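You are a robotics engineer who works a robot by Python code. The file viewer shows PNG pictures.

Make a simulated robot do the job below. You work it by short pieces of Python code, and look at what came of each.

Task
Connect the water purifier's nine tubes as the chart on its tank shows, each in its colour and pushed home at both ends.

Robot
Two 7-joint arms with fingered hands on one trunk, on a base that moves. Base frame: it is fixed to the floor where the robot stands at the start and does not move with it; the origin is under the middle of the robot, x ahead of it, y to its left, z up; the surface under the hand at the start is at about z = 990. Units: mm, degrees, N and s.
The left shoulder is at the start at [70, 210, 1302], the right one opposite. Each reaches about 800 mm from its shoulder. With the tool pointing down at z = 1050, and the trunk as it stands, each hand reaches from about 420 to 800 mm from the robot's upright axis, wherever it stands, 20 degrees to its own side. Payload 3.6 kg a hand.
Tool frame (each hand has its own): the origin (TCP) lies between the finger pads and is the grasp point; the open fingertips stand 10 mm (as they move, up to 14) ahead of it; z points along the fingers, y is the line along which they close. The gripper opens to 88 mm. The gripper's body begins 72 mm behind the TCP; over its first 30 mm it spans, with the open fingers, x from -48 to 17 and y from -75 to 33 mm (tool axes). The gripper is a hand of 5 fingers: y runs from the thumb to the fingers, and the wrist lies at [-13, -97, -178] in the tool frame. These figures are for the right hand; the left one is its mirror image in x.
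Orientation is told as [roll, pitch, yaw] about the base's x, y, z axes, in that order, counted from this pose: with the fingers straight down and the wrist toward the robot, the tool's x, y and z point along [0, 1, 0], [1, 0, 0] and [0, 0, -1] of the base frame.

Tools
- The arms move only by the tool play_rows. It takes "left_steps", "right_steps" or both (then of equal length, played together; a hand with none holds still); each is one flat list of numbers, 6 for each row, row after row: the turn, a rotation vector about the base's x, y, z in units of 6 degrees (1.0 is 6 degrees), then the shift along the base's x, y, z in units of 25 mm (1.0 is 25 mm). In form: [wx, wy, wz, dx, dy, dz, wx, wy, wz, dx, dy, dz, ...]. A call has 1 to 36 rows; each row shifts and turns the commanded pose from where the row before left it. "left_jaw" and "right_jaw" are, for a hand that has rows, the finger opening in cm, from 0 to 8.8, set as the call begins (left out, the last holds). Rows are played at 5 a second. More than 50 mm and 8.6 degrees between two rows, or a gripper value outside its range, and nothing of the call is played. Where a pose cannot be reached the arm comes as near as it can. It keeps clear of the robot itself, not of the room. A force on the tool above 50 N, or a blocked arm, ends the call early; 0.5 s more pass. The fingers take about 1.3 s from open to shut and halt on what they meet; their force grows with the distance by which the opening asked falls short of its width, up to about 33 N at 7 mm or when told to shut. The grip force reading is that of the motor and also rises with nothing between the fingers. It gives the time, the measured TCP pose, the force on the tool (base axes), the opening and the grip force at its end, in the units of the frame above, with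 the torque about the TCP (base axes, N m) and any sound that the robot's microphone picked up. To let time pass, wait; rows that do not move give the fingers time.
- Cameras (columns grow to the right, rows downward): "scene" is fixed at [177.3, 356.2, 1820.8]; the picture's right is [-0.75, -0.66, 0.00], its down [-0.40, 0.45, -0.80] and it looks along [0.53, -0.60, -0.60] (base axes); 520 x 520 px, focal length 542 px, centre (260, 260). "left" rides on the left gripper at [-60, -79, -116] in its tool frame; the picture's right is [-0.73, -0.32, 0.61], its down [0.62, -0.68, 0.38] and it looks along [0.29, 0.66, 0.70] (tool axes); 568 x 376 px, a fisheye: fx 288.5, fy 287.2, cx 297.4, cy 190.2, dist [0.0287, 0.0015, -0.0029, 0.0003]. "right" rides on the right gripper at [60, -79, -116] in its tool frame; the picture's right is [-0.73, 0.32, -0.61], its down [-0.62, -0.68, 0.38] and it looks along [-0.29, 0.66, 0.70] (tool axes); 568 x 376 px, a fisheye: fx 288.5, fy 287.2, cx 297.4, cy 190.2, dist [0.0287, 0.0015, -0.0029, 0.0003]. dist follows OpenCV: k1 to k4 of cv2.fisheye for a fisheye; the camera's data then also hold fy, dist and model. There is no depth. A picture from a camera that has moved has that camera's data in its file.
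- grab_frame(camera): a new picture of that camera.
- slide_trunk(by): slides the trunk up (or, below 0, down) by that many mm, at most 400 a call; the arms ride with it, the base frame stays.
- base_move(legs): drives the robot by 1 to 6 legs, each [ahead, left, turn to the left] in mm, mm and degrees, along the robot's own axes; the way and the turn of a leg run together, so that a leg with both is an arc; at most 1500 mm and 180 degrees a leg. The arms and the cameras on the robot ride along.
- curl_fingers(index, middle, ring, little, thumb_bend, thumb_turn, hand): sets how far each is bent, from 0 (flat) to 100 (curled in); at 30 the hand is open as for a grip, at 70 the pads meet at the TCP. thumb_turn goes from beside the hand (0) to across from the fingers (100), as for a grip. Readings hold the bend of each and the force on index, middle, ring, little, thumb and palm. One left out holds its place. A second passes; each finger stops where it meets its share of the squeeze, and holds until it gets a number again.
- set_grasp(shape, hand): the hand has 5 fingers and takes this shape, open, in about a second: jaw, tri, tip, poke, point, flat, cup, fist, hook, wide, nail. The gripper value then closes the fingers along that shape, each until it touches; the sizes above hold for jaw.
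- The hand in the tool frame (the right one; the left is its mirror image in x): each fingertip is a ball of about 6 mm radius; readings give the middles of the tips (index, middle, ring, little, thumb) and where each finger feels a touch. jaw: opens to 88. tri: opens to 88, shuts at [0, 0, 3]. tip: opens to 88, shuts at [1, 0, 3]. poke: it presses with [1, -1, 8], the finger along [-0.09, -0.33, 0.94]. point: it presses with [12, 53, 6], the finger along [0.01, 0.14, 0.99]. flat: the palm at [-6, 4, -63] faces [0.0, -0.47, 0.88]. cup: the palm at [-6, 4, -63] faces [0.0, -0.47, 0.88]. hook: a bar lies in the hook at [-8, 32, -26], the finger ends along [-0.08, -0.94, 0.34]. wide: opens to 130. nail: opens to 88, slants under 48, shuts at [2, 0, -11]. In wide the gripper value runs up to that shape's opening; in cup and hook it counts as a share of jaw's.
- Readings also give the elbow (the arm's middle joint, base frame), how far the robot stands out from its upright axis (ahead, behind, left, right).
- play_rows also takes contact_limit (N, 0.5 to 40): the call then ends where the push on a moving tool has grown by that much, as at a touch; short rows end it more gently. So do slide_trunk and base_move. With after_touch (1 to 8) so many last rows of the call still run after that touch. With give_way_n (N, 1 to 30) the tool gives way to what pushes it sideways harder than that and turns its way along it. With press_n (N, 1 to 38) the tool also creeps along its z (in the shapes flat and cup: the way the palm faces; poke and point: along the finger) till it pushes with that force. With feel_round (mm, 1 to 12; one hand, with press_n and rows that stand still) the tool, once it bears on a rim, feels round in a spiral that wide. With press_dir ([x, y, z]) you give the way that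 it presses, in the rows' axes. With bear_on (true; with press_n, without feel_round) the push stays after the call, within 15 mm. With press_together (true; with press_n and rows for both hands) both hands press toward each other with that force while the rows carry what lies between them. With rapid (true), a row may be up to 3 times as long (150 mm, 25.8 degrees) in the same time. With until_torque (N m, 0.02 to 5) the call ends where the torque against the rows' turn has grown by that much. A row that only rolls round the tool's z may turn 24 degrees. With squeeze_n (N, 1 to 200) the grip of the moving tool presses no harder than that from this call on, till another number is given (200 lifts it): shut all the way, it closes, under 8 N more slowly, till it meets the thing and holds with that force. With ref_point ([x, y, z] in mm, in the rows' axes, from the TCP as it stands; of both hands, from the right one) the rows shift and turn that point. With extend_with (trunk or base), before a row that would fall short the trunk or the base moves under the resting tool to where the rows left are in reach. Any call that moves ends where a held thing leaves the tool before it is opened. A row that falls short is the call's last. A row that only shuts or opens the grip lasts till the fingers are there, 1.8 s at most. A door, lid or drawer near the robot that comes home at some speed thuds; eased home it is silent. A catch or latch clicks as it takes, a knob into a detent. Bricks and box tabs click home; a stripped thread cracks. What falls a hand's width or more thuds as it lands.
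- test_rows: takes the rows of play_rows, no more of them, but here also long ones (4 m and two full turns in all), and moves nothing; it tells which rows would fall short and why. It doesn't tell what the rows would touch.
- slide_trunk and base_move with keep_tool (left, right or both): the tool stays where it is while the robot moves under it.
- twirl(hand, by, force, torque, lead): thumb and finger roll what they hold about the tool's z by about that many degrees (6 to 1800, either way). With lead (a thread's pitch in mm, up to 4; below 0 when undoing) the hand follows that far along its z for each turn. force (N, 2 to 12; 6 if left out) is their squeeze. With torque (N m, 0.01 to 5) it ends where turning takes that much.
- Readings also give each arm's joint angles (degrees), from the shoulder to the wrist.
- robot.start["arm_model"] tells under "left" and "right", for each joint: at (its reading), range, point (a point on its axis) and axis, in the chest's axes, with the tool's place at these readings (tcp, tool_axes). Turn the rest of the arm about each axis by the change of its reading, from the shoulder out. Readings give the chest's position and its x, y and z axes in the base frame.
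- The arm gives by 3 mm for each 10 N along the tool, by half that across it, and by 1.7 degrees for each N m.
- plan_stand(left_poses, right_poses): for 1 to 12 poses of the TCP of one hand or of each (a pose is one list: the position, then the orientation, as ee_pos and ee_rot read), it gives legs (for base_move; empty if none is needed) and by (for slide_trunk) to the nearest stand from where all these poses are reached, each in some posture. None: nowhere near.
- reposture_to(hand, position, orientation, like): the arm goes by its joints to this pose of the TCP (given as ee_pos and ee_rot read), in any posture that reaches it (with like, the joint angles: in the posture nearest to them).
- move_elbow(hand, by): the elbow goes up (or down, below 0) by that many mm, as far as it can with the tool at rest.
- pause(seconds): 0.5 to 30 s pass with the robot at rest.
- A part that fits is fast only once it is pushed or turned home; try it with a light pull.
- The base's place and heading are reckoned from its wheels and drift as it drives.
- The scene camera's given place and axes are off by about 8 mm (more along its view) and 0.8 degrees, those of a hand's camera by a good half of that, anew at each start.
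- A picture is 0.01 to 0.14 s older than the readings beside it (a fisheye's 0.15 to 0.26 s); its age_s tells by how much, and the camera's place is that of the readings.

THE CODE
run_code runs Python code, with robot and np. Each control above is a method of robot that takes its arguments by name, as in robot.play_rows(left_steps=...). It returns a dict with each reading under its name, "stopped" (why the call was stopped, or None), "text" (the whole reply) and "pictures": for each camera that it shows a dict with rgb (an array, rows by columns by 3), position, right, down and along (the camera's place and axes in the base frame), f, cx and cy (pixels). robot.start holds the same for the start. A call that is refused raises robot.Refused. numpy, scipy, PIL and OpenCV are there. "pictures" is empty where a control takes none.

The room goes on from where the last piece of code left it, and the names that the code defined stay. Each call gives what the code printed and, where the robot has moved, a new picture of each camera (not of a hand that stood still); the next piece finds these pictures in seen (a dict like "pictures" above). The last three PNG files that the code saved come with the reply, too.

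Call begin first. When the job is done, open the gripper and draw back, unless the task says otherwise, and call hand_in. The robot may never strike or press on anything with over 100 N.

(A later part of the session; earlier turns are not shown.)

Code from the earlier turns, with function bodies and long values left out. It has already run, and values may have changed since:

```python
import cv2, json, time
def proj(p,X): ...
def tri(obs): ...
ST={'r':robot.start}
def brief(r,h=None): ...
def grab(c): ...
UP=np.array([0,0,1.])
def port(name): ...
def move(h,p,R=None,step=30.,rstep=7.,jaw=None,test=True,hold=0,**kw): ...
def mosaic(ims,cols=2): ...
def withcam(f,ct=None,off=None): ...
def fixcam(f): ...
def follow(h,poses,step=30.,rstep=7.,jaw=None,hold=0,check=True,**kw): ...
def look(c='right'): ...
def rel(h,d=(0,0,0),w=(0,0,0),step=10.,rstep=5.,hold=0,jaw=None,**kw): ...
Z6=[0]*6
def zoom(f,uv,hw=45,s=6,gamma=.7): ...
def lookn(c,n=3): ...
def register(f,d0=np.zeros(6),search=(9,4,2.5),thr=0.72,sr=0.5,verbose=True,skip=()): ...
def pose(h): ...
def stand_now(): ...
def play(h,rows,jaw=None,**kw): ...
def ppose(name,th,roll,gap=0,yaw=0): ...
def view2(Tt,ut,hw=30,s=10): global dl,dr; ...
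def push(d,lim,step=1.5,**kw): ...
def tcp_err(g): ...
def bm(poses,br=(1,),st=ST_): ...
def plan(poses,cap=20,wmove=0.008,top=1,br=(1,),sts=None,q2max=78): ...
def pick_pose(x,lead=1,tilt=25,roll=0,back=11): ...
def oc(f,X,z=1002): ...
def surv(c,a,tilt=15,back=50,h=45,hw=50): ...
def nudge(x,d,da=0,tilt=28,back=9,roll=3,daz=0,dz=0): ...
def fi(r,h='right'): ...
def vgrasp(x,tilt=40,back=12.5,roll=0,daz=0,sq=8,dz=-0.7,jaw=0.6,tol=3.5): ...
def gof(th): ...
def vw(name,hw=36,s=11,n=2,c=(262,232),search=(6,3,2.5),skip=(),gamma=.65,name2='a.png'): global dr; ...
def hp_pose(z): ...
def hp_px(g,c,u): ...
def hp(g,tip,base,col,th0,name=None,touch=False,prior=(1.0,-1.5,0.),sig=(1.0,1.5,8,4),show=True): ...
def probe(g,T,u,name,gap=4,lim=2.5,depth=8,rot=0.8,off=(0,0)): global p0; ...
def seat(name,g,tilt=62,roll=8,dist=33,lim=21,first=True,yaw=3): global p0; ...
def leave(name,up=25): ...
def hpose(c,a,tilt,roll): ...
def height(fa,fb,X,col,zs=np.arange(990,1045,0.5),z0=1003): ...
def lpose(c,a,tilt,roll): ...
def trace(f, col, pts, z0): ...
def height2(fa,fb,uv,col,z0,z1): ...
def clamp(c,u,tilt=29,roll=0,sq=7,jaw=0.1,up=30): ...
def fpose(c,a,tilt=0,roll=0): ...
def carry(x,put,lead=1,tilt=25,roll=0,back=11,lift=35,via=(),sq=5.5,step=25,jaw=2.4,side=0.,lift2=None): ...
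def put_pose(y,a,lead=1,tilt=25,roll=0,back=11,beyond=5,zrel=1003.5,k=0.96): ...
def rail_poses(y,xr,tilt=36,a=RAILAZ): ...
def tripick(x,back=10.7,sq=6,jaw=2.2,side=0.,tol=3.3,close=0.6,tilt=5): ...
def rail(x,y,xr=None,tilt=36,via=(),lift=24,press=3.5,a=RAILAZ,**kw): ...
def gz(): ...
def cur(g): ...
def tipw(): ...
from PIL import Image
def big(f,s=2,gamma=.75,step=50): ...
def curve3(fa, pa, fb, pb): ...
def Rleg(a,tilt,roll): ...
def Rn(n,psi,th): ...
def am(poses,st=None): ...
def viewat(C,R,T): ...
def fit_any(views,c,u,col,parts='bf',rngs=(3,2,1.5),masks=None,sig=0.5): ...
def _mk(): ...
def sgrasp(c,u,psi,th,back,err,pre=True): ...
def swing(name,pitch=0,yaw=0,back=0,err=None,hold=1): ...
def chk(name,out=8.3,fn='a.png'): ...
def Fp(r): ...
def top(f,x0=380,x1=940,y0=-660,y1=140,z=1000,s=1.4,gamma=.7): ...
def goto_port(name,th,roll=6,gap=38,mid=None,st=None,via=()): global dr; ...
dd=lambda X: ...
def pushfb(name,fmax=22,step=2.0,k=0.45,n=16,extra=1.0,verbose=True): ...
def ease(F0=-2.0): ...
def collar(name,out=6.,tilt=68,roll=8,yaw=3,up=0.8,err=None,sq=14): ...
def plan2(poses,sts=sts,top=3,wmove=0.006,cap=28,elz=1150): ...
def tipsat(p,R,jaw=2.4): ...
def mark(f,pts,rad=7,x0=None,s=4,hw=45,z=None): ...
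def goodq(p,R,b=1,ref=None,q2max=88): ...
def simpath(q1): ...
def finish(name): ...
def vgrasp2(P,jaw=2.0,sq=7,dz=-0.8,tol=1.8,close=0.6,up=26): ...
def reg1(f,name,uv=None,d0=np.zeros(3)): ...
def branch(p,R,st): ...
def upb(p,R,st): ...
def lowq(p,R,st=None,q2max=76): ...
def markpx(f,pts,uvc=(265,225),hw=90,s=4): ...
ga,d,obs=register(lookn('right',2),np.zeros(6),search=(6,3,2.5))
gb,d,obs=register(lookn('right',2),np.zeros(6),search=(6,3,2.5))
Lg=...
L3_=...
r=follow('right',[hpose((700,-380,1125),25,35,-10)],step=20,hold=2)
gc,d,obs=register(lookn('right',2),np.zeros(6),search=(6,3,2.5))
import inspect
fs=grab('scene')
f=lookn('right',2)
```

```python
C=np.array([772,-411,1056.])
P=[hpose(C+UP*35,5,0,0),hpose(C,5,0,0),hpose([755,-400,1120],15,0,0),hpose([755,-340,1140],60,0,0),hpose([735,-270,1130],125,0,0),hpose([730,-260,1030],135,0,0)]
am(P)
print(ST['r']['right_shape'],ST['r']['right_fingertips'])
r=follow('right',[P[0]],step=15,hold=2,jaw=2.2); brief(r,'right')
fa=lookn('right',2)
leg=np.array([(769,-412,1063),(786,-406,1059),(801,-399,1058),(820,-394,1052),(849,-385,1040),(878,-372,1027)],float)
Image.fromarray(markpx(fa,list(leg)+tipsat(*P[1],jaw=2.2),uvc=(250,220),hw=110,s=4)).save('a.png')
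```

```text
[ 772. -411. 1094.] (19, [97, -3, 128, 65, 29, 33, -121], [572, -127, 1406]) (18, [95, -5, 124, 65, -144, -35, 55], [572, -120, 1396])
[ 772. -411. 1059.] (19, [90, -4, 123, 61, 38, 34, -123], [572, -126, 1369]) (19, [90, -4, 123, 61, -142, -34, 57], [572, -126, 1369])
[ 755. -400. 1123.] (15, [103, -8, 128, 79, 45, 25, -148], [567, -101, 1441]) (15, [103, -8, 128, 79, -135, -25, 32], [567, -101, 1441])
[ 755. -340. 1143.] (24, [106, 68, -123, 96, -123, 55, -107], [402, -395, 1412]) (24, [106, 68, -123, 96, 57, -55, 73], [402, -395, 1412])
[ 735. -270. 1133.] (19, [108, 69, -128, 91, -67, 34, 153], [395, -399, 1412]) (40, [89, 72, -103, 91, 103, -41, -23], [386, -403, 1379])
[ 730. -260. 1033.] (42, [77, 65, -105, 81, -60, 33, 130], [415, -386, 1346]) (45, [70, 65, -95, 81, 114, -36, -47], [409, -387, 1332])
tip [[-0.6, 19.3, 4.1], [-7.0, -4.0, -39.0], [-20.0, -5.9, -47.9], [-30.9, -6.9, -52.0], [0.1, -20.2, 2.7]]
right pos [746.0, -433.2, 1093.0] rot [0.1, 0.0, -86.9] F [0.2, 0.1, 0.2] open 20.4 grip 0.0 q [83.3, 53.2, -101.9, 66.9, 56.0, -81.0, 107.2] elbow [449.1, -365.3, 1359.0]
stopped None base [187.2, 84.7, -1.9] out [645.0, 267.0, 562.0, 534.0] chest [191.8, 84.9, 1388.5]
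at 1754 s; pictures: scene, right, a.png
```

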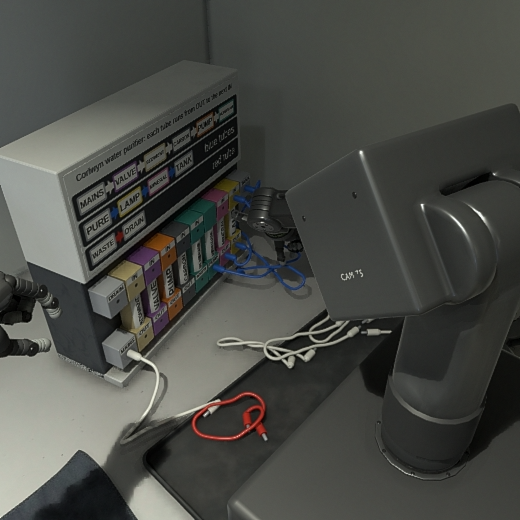

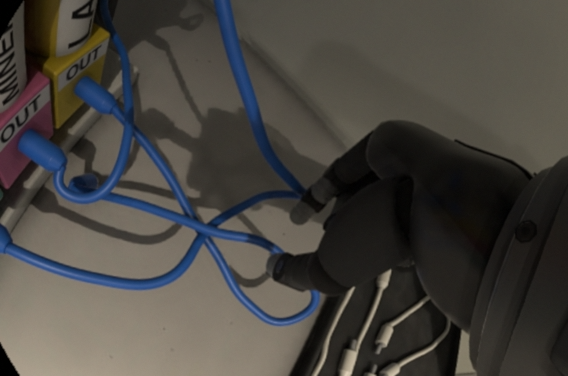

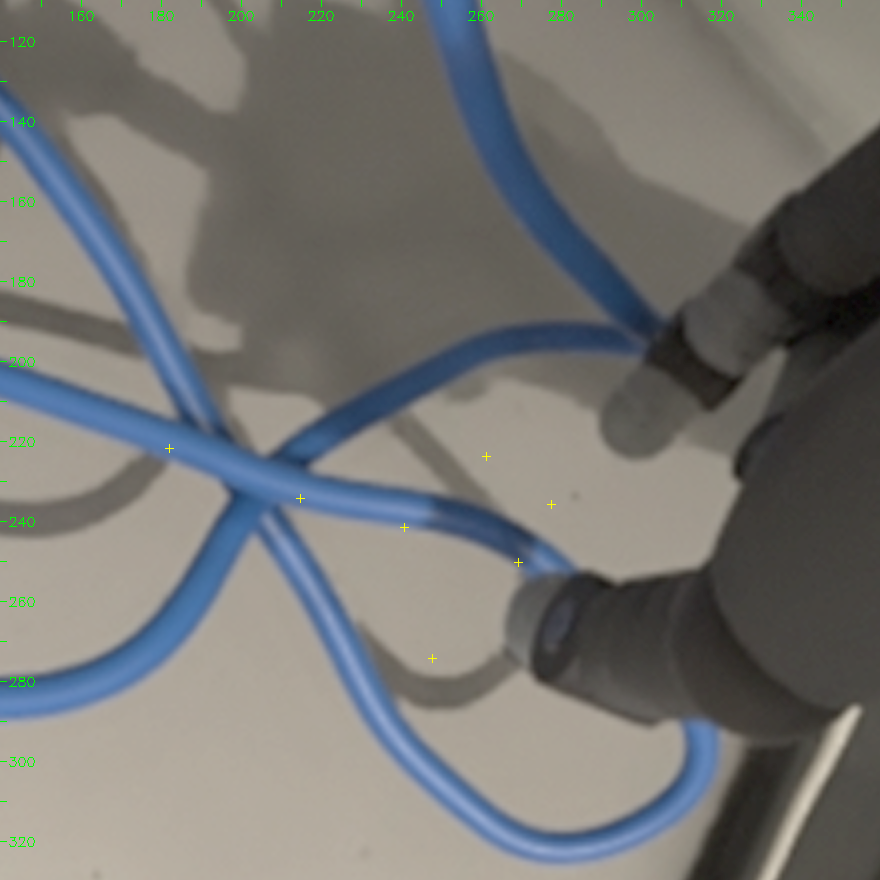

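```python
C=np.array([774,-412,1055.])
p,R=hpose(C,8,0,0)
r=move('right',p+UP*14,R,step=6,hold=1,test=False); f0=look()
r=move('right',p,R,step=3,hold=2,test=False,contact_limit=2); fi(r); f1=look(); print(gz()); brief(r,'right')
Image.fromarray(mosaic([zoom(v,(270,235),75,4,.6) for v in (f0,f1)],2)).save('a.png')
```

```text
t 1756.8 open 20.4 ff [0.0, 0.1, 0.1] tips [[-0.3, 16.8, 4.1], [-7.0, -4.0, -39.0], [0.1, -18.3, 3.4]] F [0.31, 0.03, 0.1] touch [] 
[ 774.  -411.7 1055.1]
right pos [748.3, -432.9, 1058.2] rot [0.0, -0.3, -83.6] F [-0.4, -0.1, -0.8] open 20.4 grip 0.0 q [86.1, 51.0, -113.8, 65.0, 60.2, -72.4, 109.1] elbow [455.5, -356.6, 1359.0]
stopped None base [187.2, 84.7, -1.9] out [641.0, 267.0, 561.0, 535.0] chest [192.3, 83.7, 1383.8]
at 1757 s; pictures: scene, right, a.png
```

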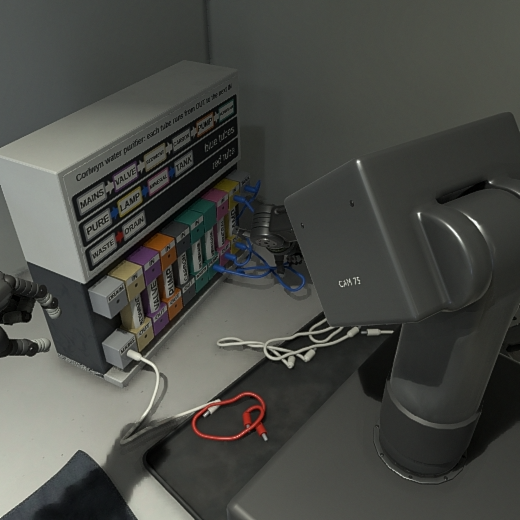

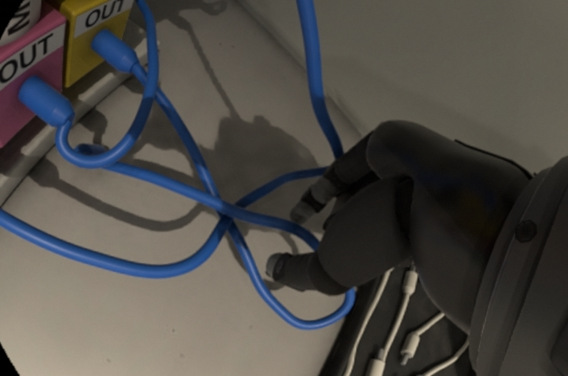

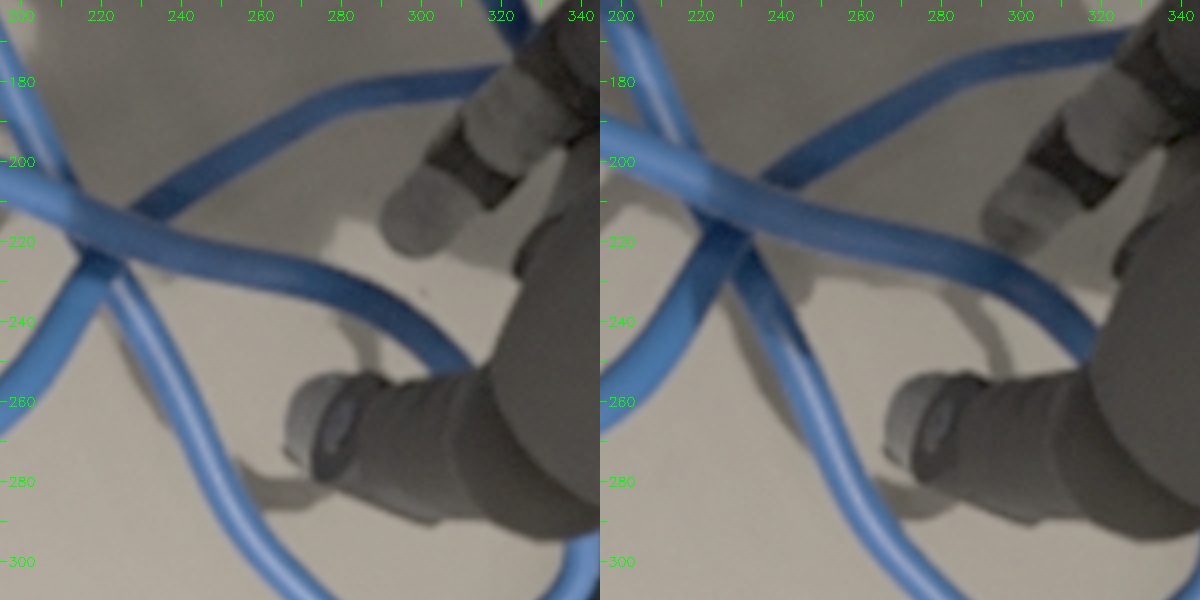

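```python
r=play('right',[Z6]*6,jaw=0.1,squeeze_n=5); fi(r); f0=look()
r=rel('right',(-14,3,22),step=6,hold=2); fi(r); f1=look()
Image.fromarray(mosaic([zoom(v,(270,235),75,4,.6) for v in (f0,f1)],2)).save('a.png')
```

```text
t 1759.3 open 0.0 ff [0.0, 0.0, 0.0] tips [[3.4, 2.7, 4.1], [-7.2, -3.1, -47.7], [0.1, -4.1, 4.1]] F [0.16, -0.09, 0.11] touch [] 
t 1760.9 open 0.0 ff [0.1, 0.1, 0.1] tips [[3.4, 2.7, 4.1], [-7.5, -1.9, -48.1], [0.1, -4.1, 4.1]] F [-0.01, 0.0, 0.06] touch []
at 1761 s; pictures: scene, right, a.png
```

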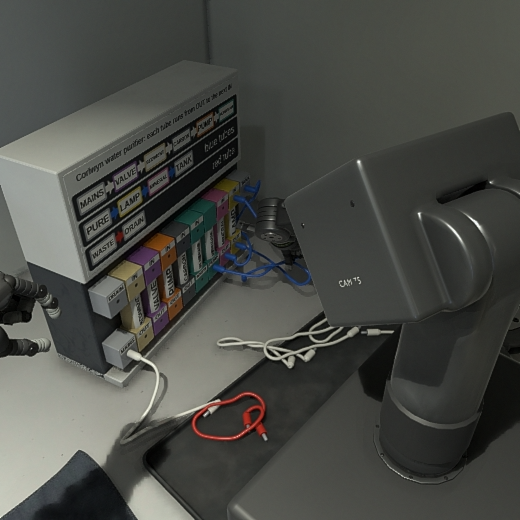

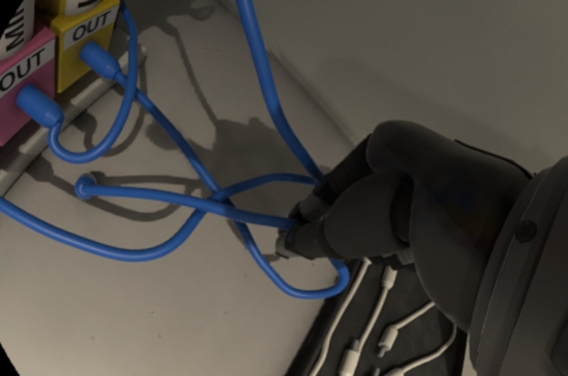

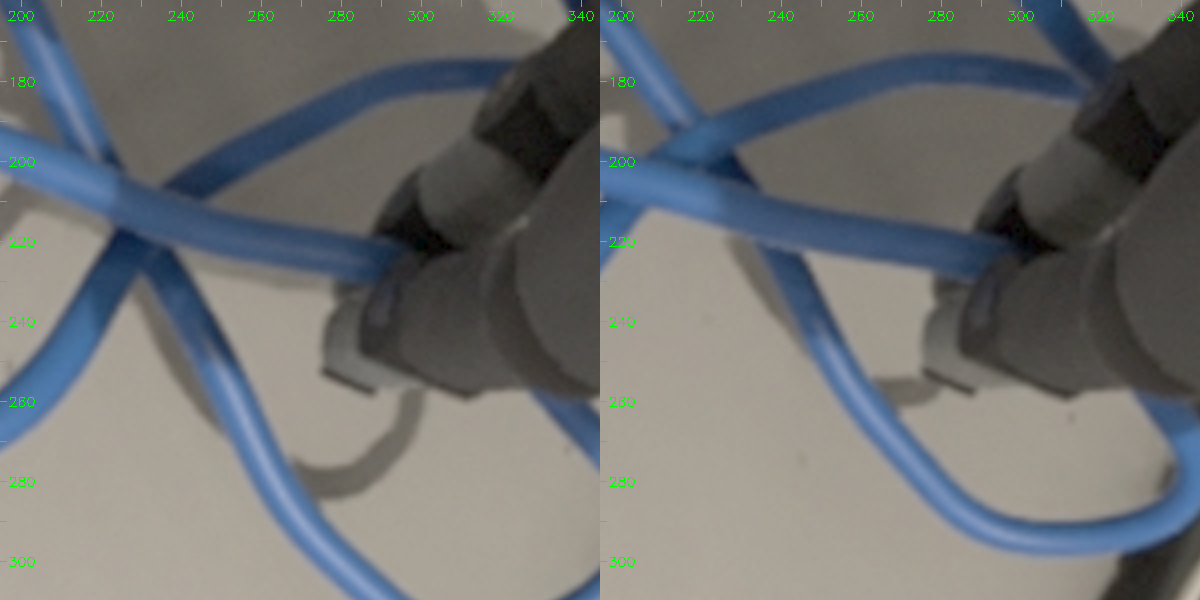

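```python
r=follow('right',[hpose([752,-400,1110],10,5,0),hpose([750,-390,1135],15,10,0)],step=10,hold=3); fi(r); brief(r,'right'); f1=look(); fs=grab('scene')
Image.fromarray(big(f1)).save('a.png'); Image.fromarray(zoom(fs,(260,240),70,6,.6)).save('b.png')
```

```text
t 1763.1 open 0.0 ff [0.1, 0.0, 0.1] tips [[3.4, 2.7, 4.1], [-7.5, -1.9, -48.1], [0.1, -4.1, 4.1]] F [-0.05, 0.23, -0.24] touch [] 
right pos [725.3, -411.5, 1137.3] rot [10.1, 0.1, -77.3] F [0.8, 0.8, -1.0] open 0.0 grip 4.4 q [98.1, 66.4, -114.9, 91.7, 52.9, -73.9, 114.9] elbow [390.6, -406.6, 1398.8]
stopped None base [187.2, 84.7, -1.9] out [579.0, 267.0, 562.0, 549.0] chest [191.8, 84.8, 1389.4]
at 1763 s; pictures: scene, right, a.png, b.png
```

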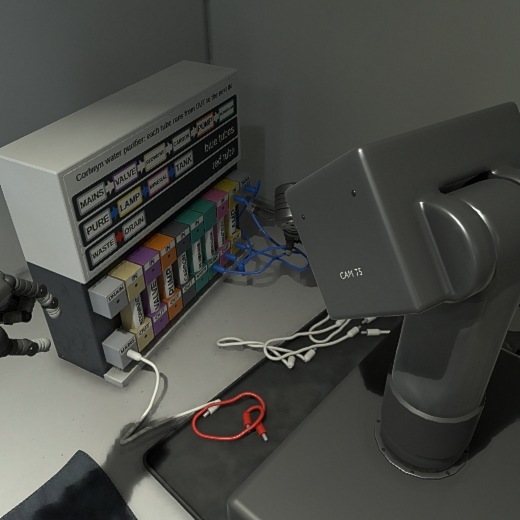

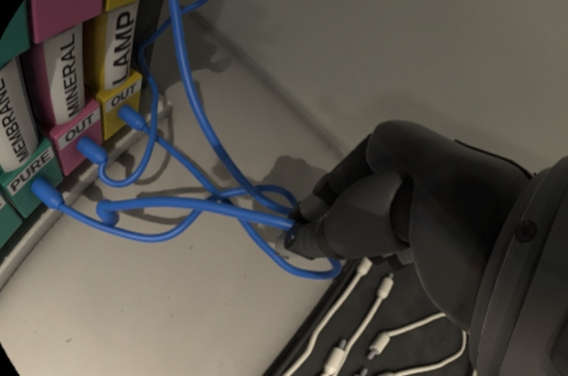

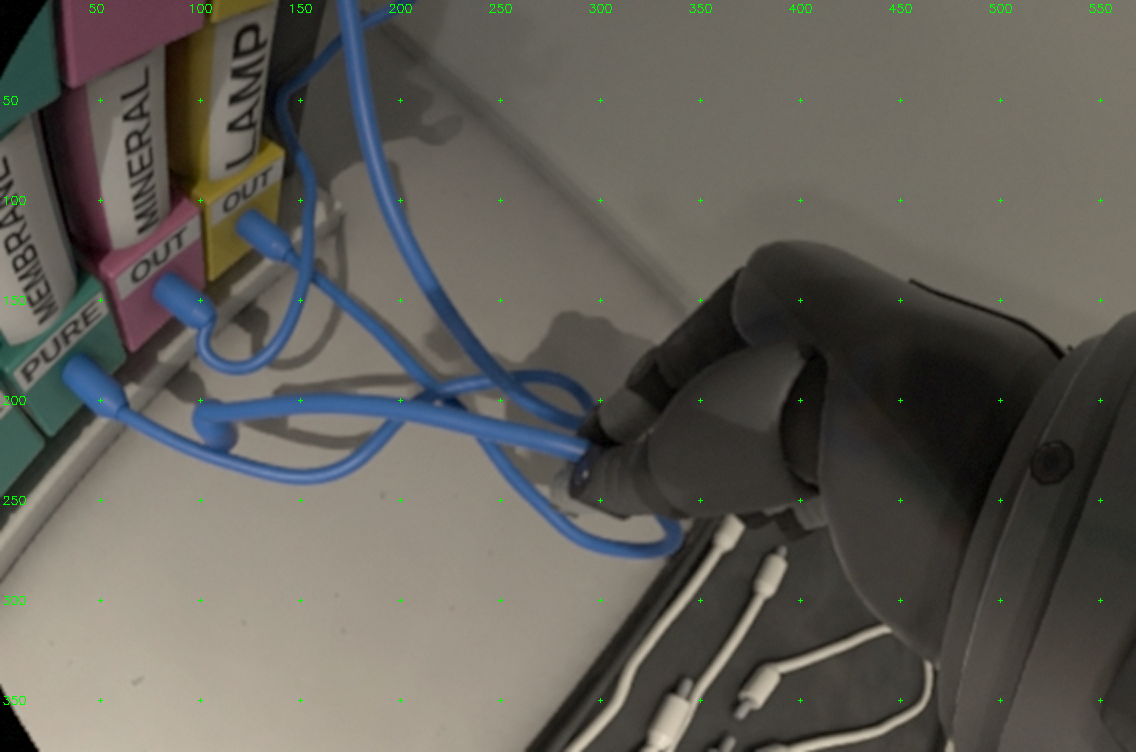

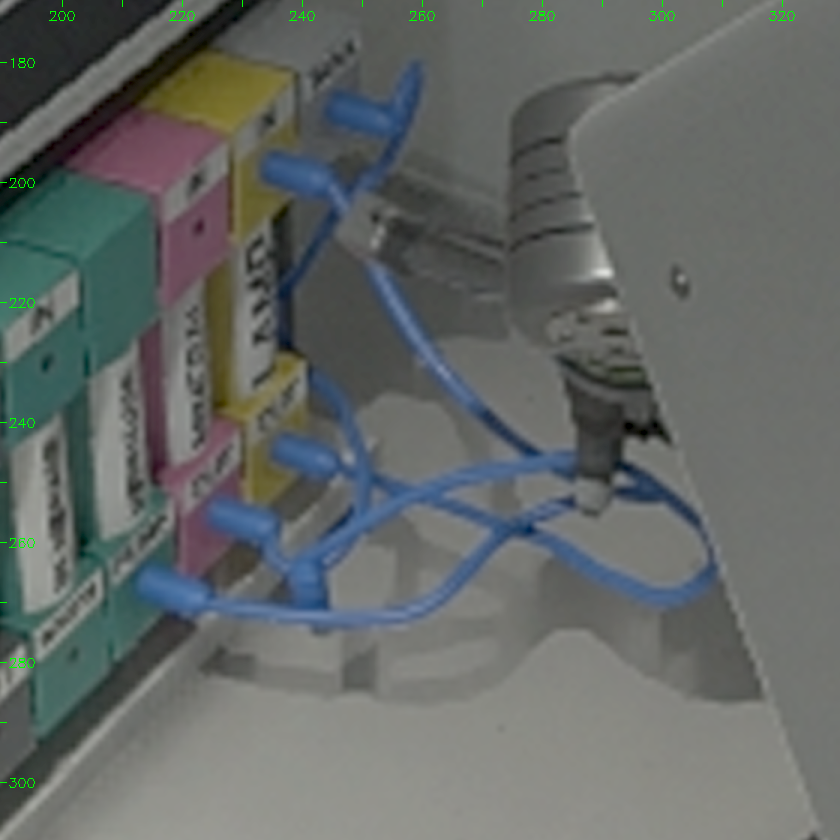

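```python
P=[hpose([752,-380,1165],20,22,0),hpose([755,-350,1170],50,22,0),hpose([755,-320,1165],80,20,0)]
am(P)
r=follow('right',P,step=8,rstep=5,hold=3); fi(r); brief(r,'right'); f1=look(); fs=grab('scene')
Image.fromarray(big(f1)).save('a.png'); Image.fromarray(zoom(fs,(240,270),90,5,.6)).save('b.png')
```

```text
[ 751. -380. 1168.] (21, [-45, 124, 14, 99, -124, 46, -45], [411, -370, 1496]) (21, [-45, 124, 14, 99, 56, -46, 135], [411, -370, 1496])
[ 754. -351. 1173.] (33, [84, 79, -94, 99, -122, 48, -99], [349, -417, 1380]) (33, [84, 79, -94, 99, 58, -48, 81], [349, -417, 1380])
[ 755. -321. 1168.] (21, [91, 77, -102, 90, -89, 38, -151], [362, -413, 1386]) (43, [91, 77, -102, 90, 91, -38, 29], [362, -413, 1386])
t 1767.1 open 0.0 ff [0.1, 0.1, 0.0] tips [[3.4, 2.7, 4.1], [-7.5, -1.9, -48.1], [0.1, -4.1, 4.1]] F [0.06, -0.18, -0.76] touch [] 
right pos [731.5, -342.6, 1168.4] rot [20.3, -0.2, -11.9] F [-0.1, 0.1, -1.1] open 0.0 grip 5.2 q [96.5, 77.7, -108.3, 92.3, 91.3, -36.3, 30.8] elbow [332.3, -426.6, 1387.6]
stopped None base [187.2, 84.7, -1.9] out [589.0, 267.0, 561.0, 564.0] chest [191.0, 84.0, 1389.4]
at 1767 s; pictures: scene, right, a.png, b.png
```

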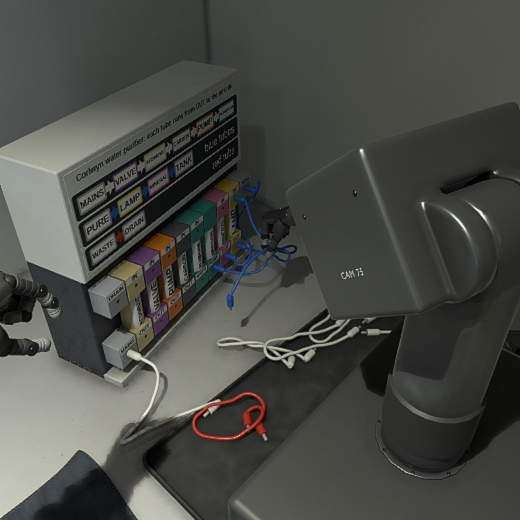

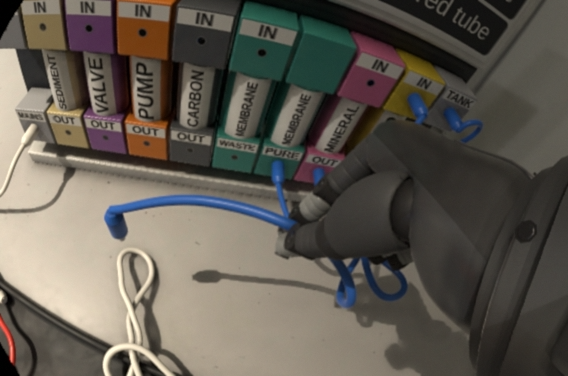

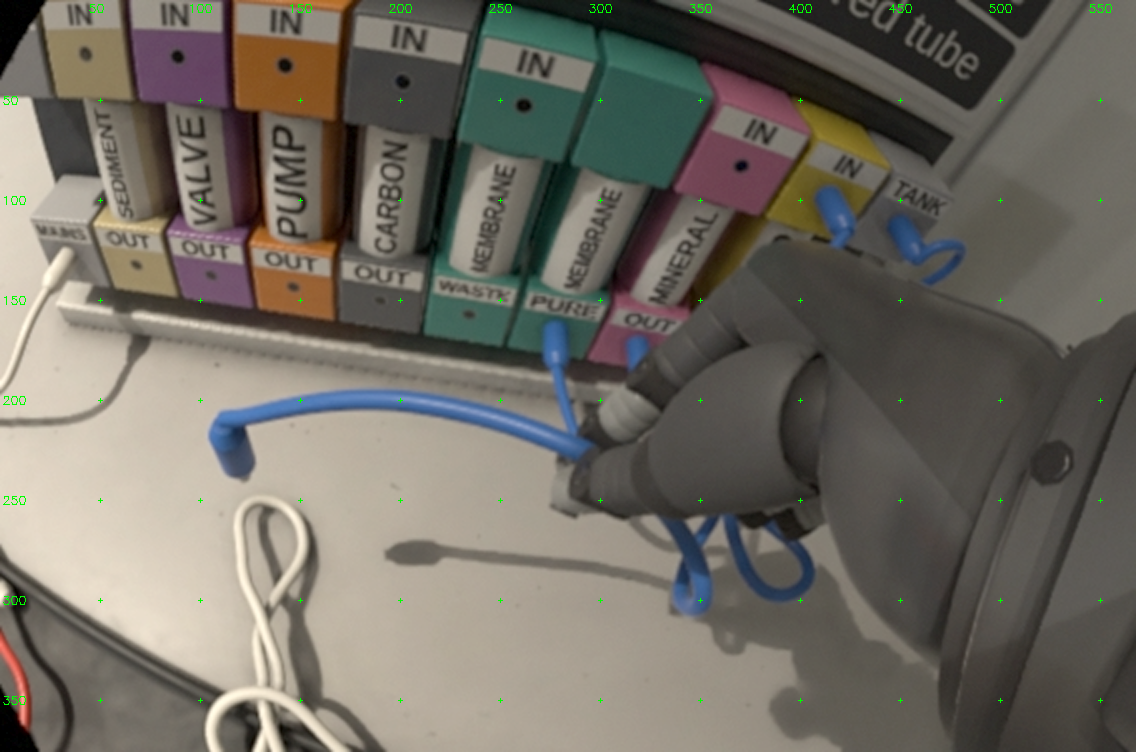

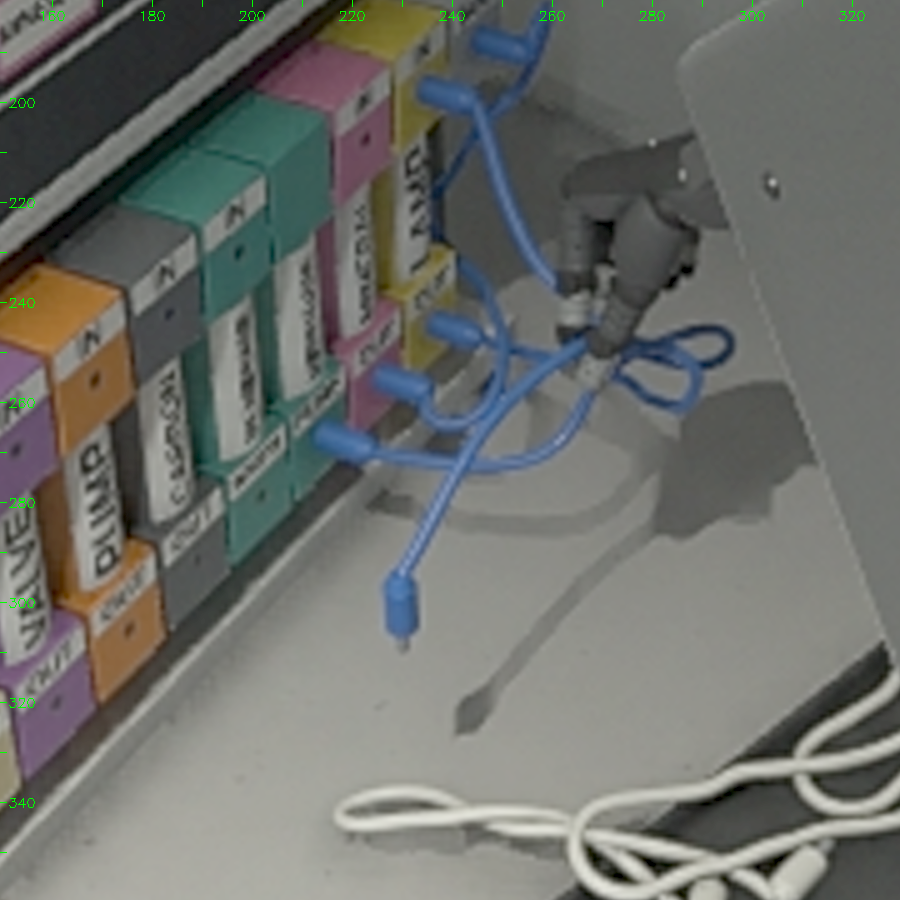

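```python
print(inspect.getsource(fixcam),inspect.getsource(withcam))
print(tri([(f1,(112,212)),(fs,(229.5,293))]),tri([(f1,(121,239)),(fs,(230,309))]))
print([proj(fs,port(n))[0].round(1) for n in ('L3','L4','L5','U5','U7')])
P=[hpose([750,-295,1160],110,18,0),hpose([748,-262,1135],140,18,0)]
am(P)
r=follow('right',P,step=8,rstep=5,hold=3); fi(r); brief(r,'right'); f1=look(); fs=grab('scene')
Image.fromarray(big(f1)).save('a.png'); Image.fromarray(zoom(fs,(260,320),90,5,.6)).save('b.png')
```

```text
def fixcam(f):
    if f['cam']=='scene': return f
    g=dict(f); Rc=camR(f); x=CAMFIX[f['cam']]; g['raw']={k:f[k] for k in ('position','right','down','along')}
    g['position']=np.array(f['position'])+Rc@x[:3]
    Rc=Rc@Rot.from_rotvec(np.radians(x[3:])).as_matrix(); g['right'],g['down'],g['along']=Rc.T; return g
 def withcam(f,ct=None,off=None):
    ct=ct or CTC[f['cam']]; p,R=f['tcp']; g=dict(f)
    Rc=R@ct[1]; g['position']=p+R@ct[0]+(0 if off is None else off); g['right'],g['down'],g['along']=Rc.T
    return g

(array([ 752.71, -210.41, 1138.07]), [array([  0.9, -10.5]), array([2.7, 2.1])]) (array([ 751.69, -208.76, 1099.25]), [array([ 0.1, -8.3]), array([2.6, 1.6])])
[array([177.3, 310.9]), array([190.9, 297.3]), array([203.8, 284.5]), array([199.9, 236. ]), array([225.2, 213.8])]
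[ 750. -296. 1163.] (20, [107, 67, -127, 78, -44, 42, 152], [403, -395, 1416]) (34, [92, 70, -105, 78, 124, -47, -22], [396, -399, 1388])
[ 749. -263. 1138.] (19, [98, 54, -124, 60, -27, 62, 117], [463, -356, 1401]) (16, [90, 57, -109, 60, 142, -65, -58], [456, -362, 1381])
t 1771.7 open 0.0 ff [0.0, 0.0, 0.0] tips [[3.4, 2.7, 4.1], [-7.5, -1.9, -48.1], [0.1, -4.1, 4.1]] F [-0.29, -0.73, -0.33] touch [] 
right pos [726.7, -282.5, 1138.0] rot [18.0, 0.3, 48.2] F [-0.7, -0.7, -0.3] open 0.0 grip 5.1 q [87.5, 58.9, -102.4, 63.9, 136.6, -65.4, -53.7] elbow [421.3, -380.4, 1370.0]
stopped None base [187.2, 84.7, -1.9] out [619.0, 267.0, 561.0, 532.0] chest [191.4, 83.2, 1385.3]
at 1772 s; pictures: scene, right, a.png, b.png
```

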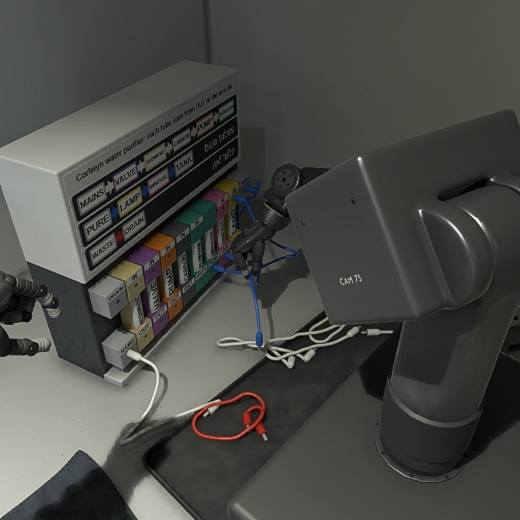

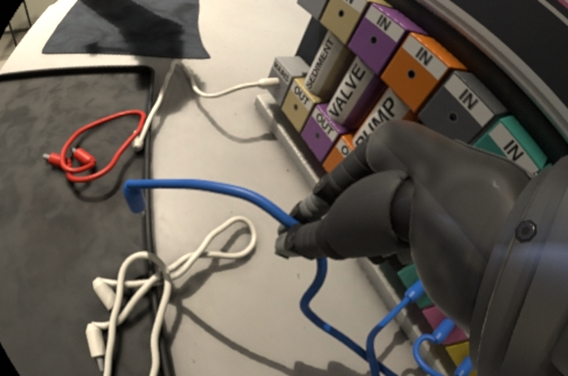

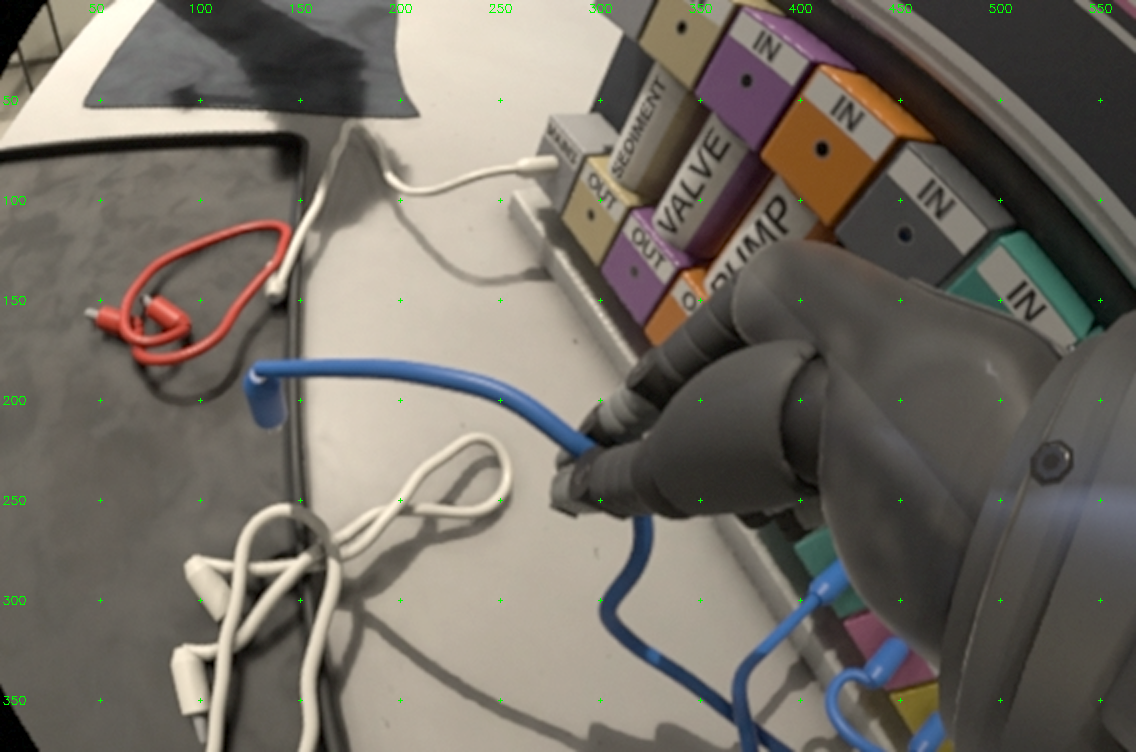

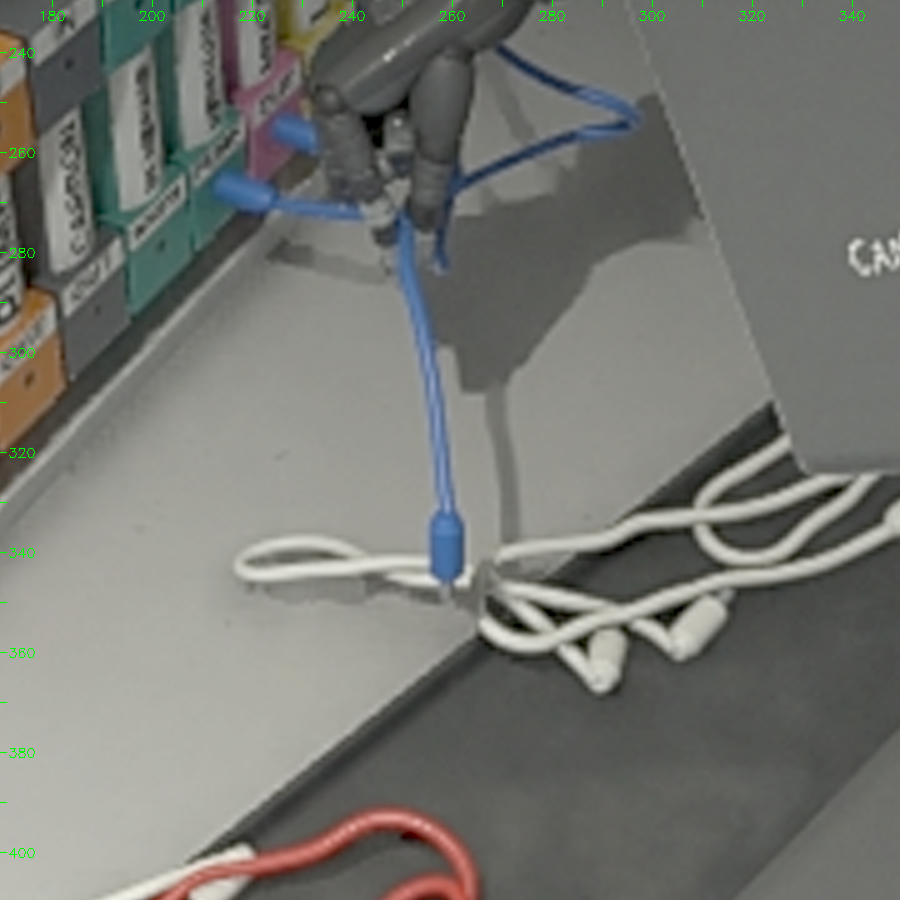

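```python
def sc(uv): return np.array(uv,float)+[2.2,6.0]
A,e=tri([(f1,(127,185)),(fs,sc((259,331)))]); B,e2=tri([(f1,(137,214)),(fs,sc((259,349)))]); print(A.round(),e,B.round(),e2)
c0=gz(); d=np.array([630,-165,1003])-B; print(d.round())
P=[hpose(c0+[d[0],d[1],0],140,18,0),hpose(c0+d,140,18,0)]
am(P)
r=follow('right',P,step=8,rstep=5,hold=3); fi(r); brief(r,'right'); f1=look(); fs=grab('scene')
Image.fromarray(big(f1)).save('a.png'); Image.fromarray(zoom(fs,(260,340),90,5,.6)).save('b.png')
```

```text
[ 661. -193. 1097.] [array([ 0.6, -0.4]), array([0.3, 0.1])] [ 662. -191. 1051.] [array([-1.4,  1. ]), array([-0.7, -0.2])]
[-32.  26. -48.]
[ 716. -236. 1138.] (25, [100, 62, -122, 77, -36, 56, 126], [431, -380, 1401]) (23, [94, 63, -113, 77, 139, -58, -51], [427, -383, 1388])
[ 716. -236. 1090.] (28, [92, 60, -119, 73, -34, 53, 121], [440, -374, 1377]) (24, [80, 62, -101, 73, 134, -57, -53], [430, -378, 1353])
t 1775.8 open 0.0 ff [0.0, 0.0, 0.0] tips [[3.4, 2.7, 4.1], [-7.5, -1.9, -48.1], [0.1, -4.1, 4.1]] F [0.73, -1.33, -1.0] touch [] 
right pos [697.7, -257.2, 1089.7] rot [17.9, -0.2, 48.1] F [0.6, -2.3, 0.6] open 0.0 grip 4.6 q [81.5, 63.2, -101.8, 75.6, 134.2, -55.3, -52.1] elbow [401.3, -397.1, 1355.9]
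stopped None base [187.2, 84.8, -1.9] out [587.0, 267.0, 561.0, 536.0] chest [191.7, 83.0, 1385.4]
at 1776 s; pictures: scene, right, a.png, b.png
```

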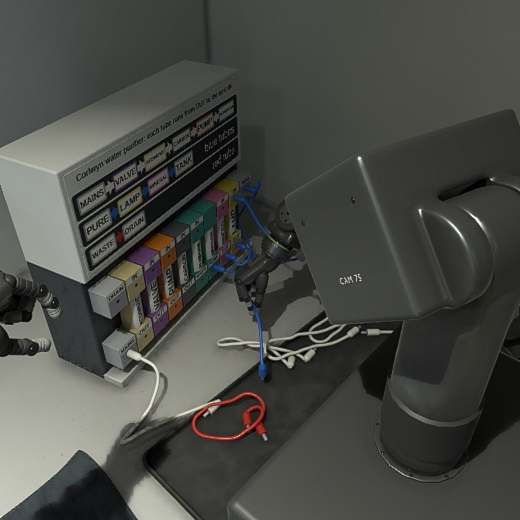

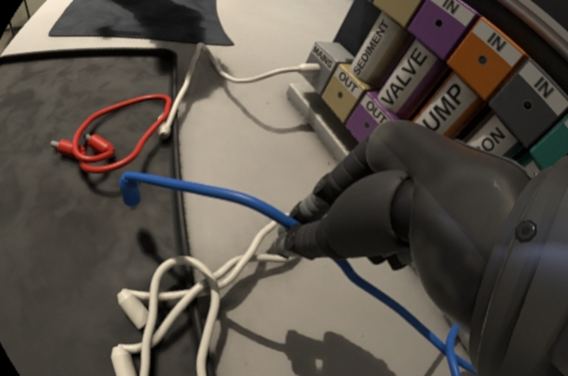

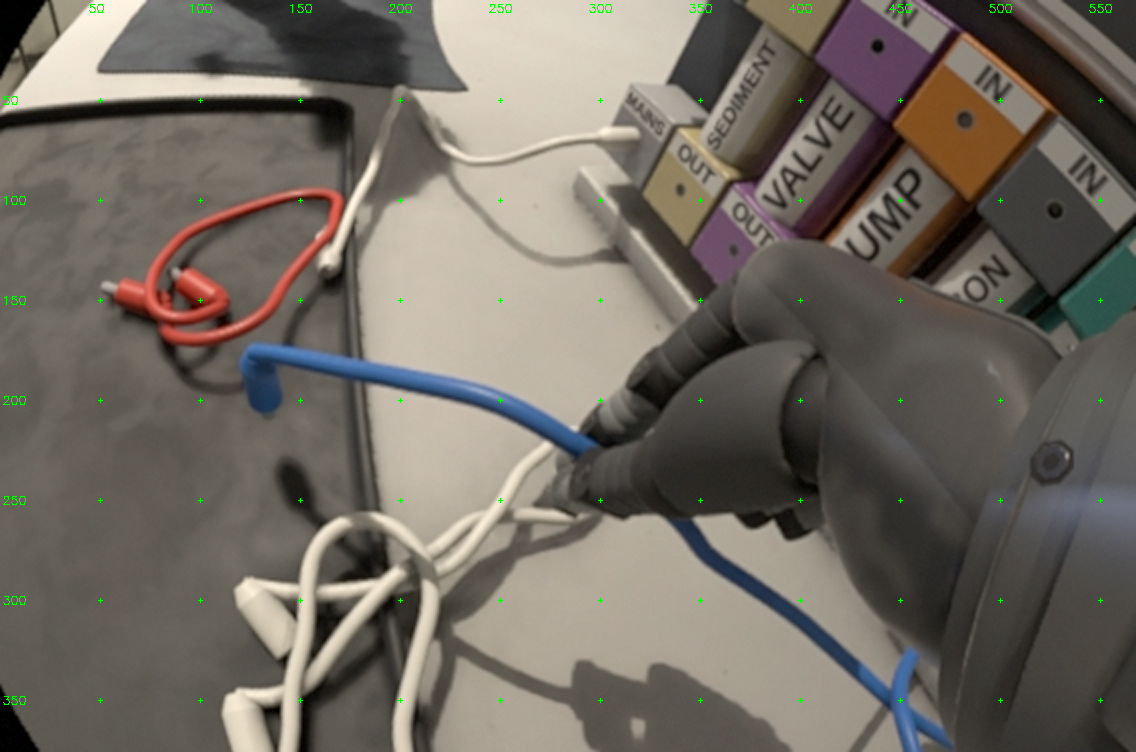

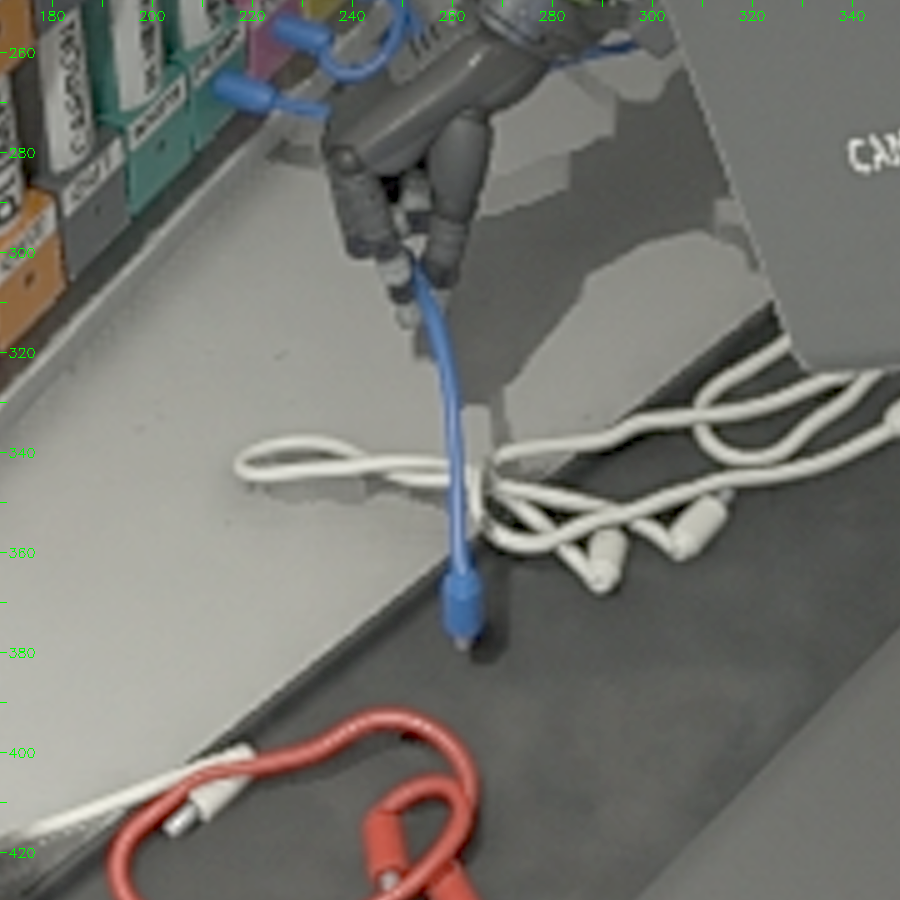

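```python
A,e=tri([(f1,(126,177)),(fs,sc((262,363)))]); B,e2=tri([(f1,(134,205)),(fs,sc((262.3,379)))]); print(A.round(),e,B.round(),e2)
c0=gz(); d=np.array([626,-188,995])-B; print(d.round())
r=follow('right',[hpose(c0+[d[0],d[1],0],142,18,0),hpose(c0+d,142,18,0)],step=6,rstep=5,hold=2); fi(r); f0=look(); fs0=grab('scene')
c1=gz()
r=follow('right',[hpose(c1+[12,0,-8],142,18,0),hpose(c1+[24,-2,-20],142,14,0)],step=4,rstep=5,hold=2); fi(r); f1=look(); fs=grab('scene'); print(gz())
Image.fromarray(mosaic([zoom(v,(170,215),80,4,.6) for v in (f0,f1)],2)).save('a.png'); Image.fromarray(mosaic([zoom(v,(265,350),50,6,.6) for v in (fs0,fs)],2)).save('b.png')
```

```text
[ 630. -165. 1055.] [array([-0.,  0.]), array([-0., -0.])] [ 629. -163. 1014.] [array([-2.1,  1.5]), array([-1. , -0.3])]
[ -3. -25. -19.]
t 1778.6 open 0.0 ff [0.1, 0.1, 0.0] tips [[3.4, 2.7, 4.1], [-7.5, -1.9, -48.1], [0.1, -4.1, 4.1]] F [-0.12, -0.53, -0.42] touch [] 
t 1781.0 open 0.0 ff [0.0, 0.0, 0.0] tips [[3.4, 2.7, 4.1], [-7.5, -1.9, -48.1], [0.1, -4.1, 4.1]] F [-0.11, -0.14, -0.43] touch [] 
[ 736.1 -262.7 1048.6]
at 1781 s; pictures: scene, right, a.png, b.png
```

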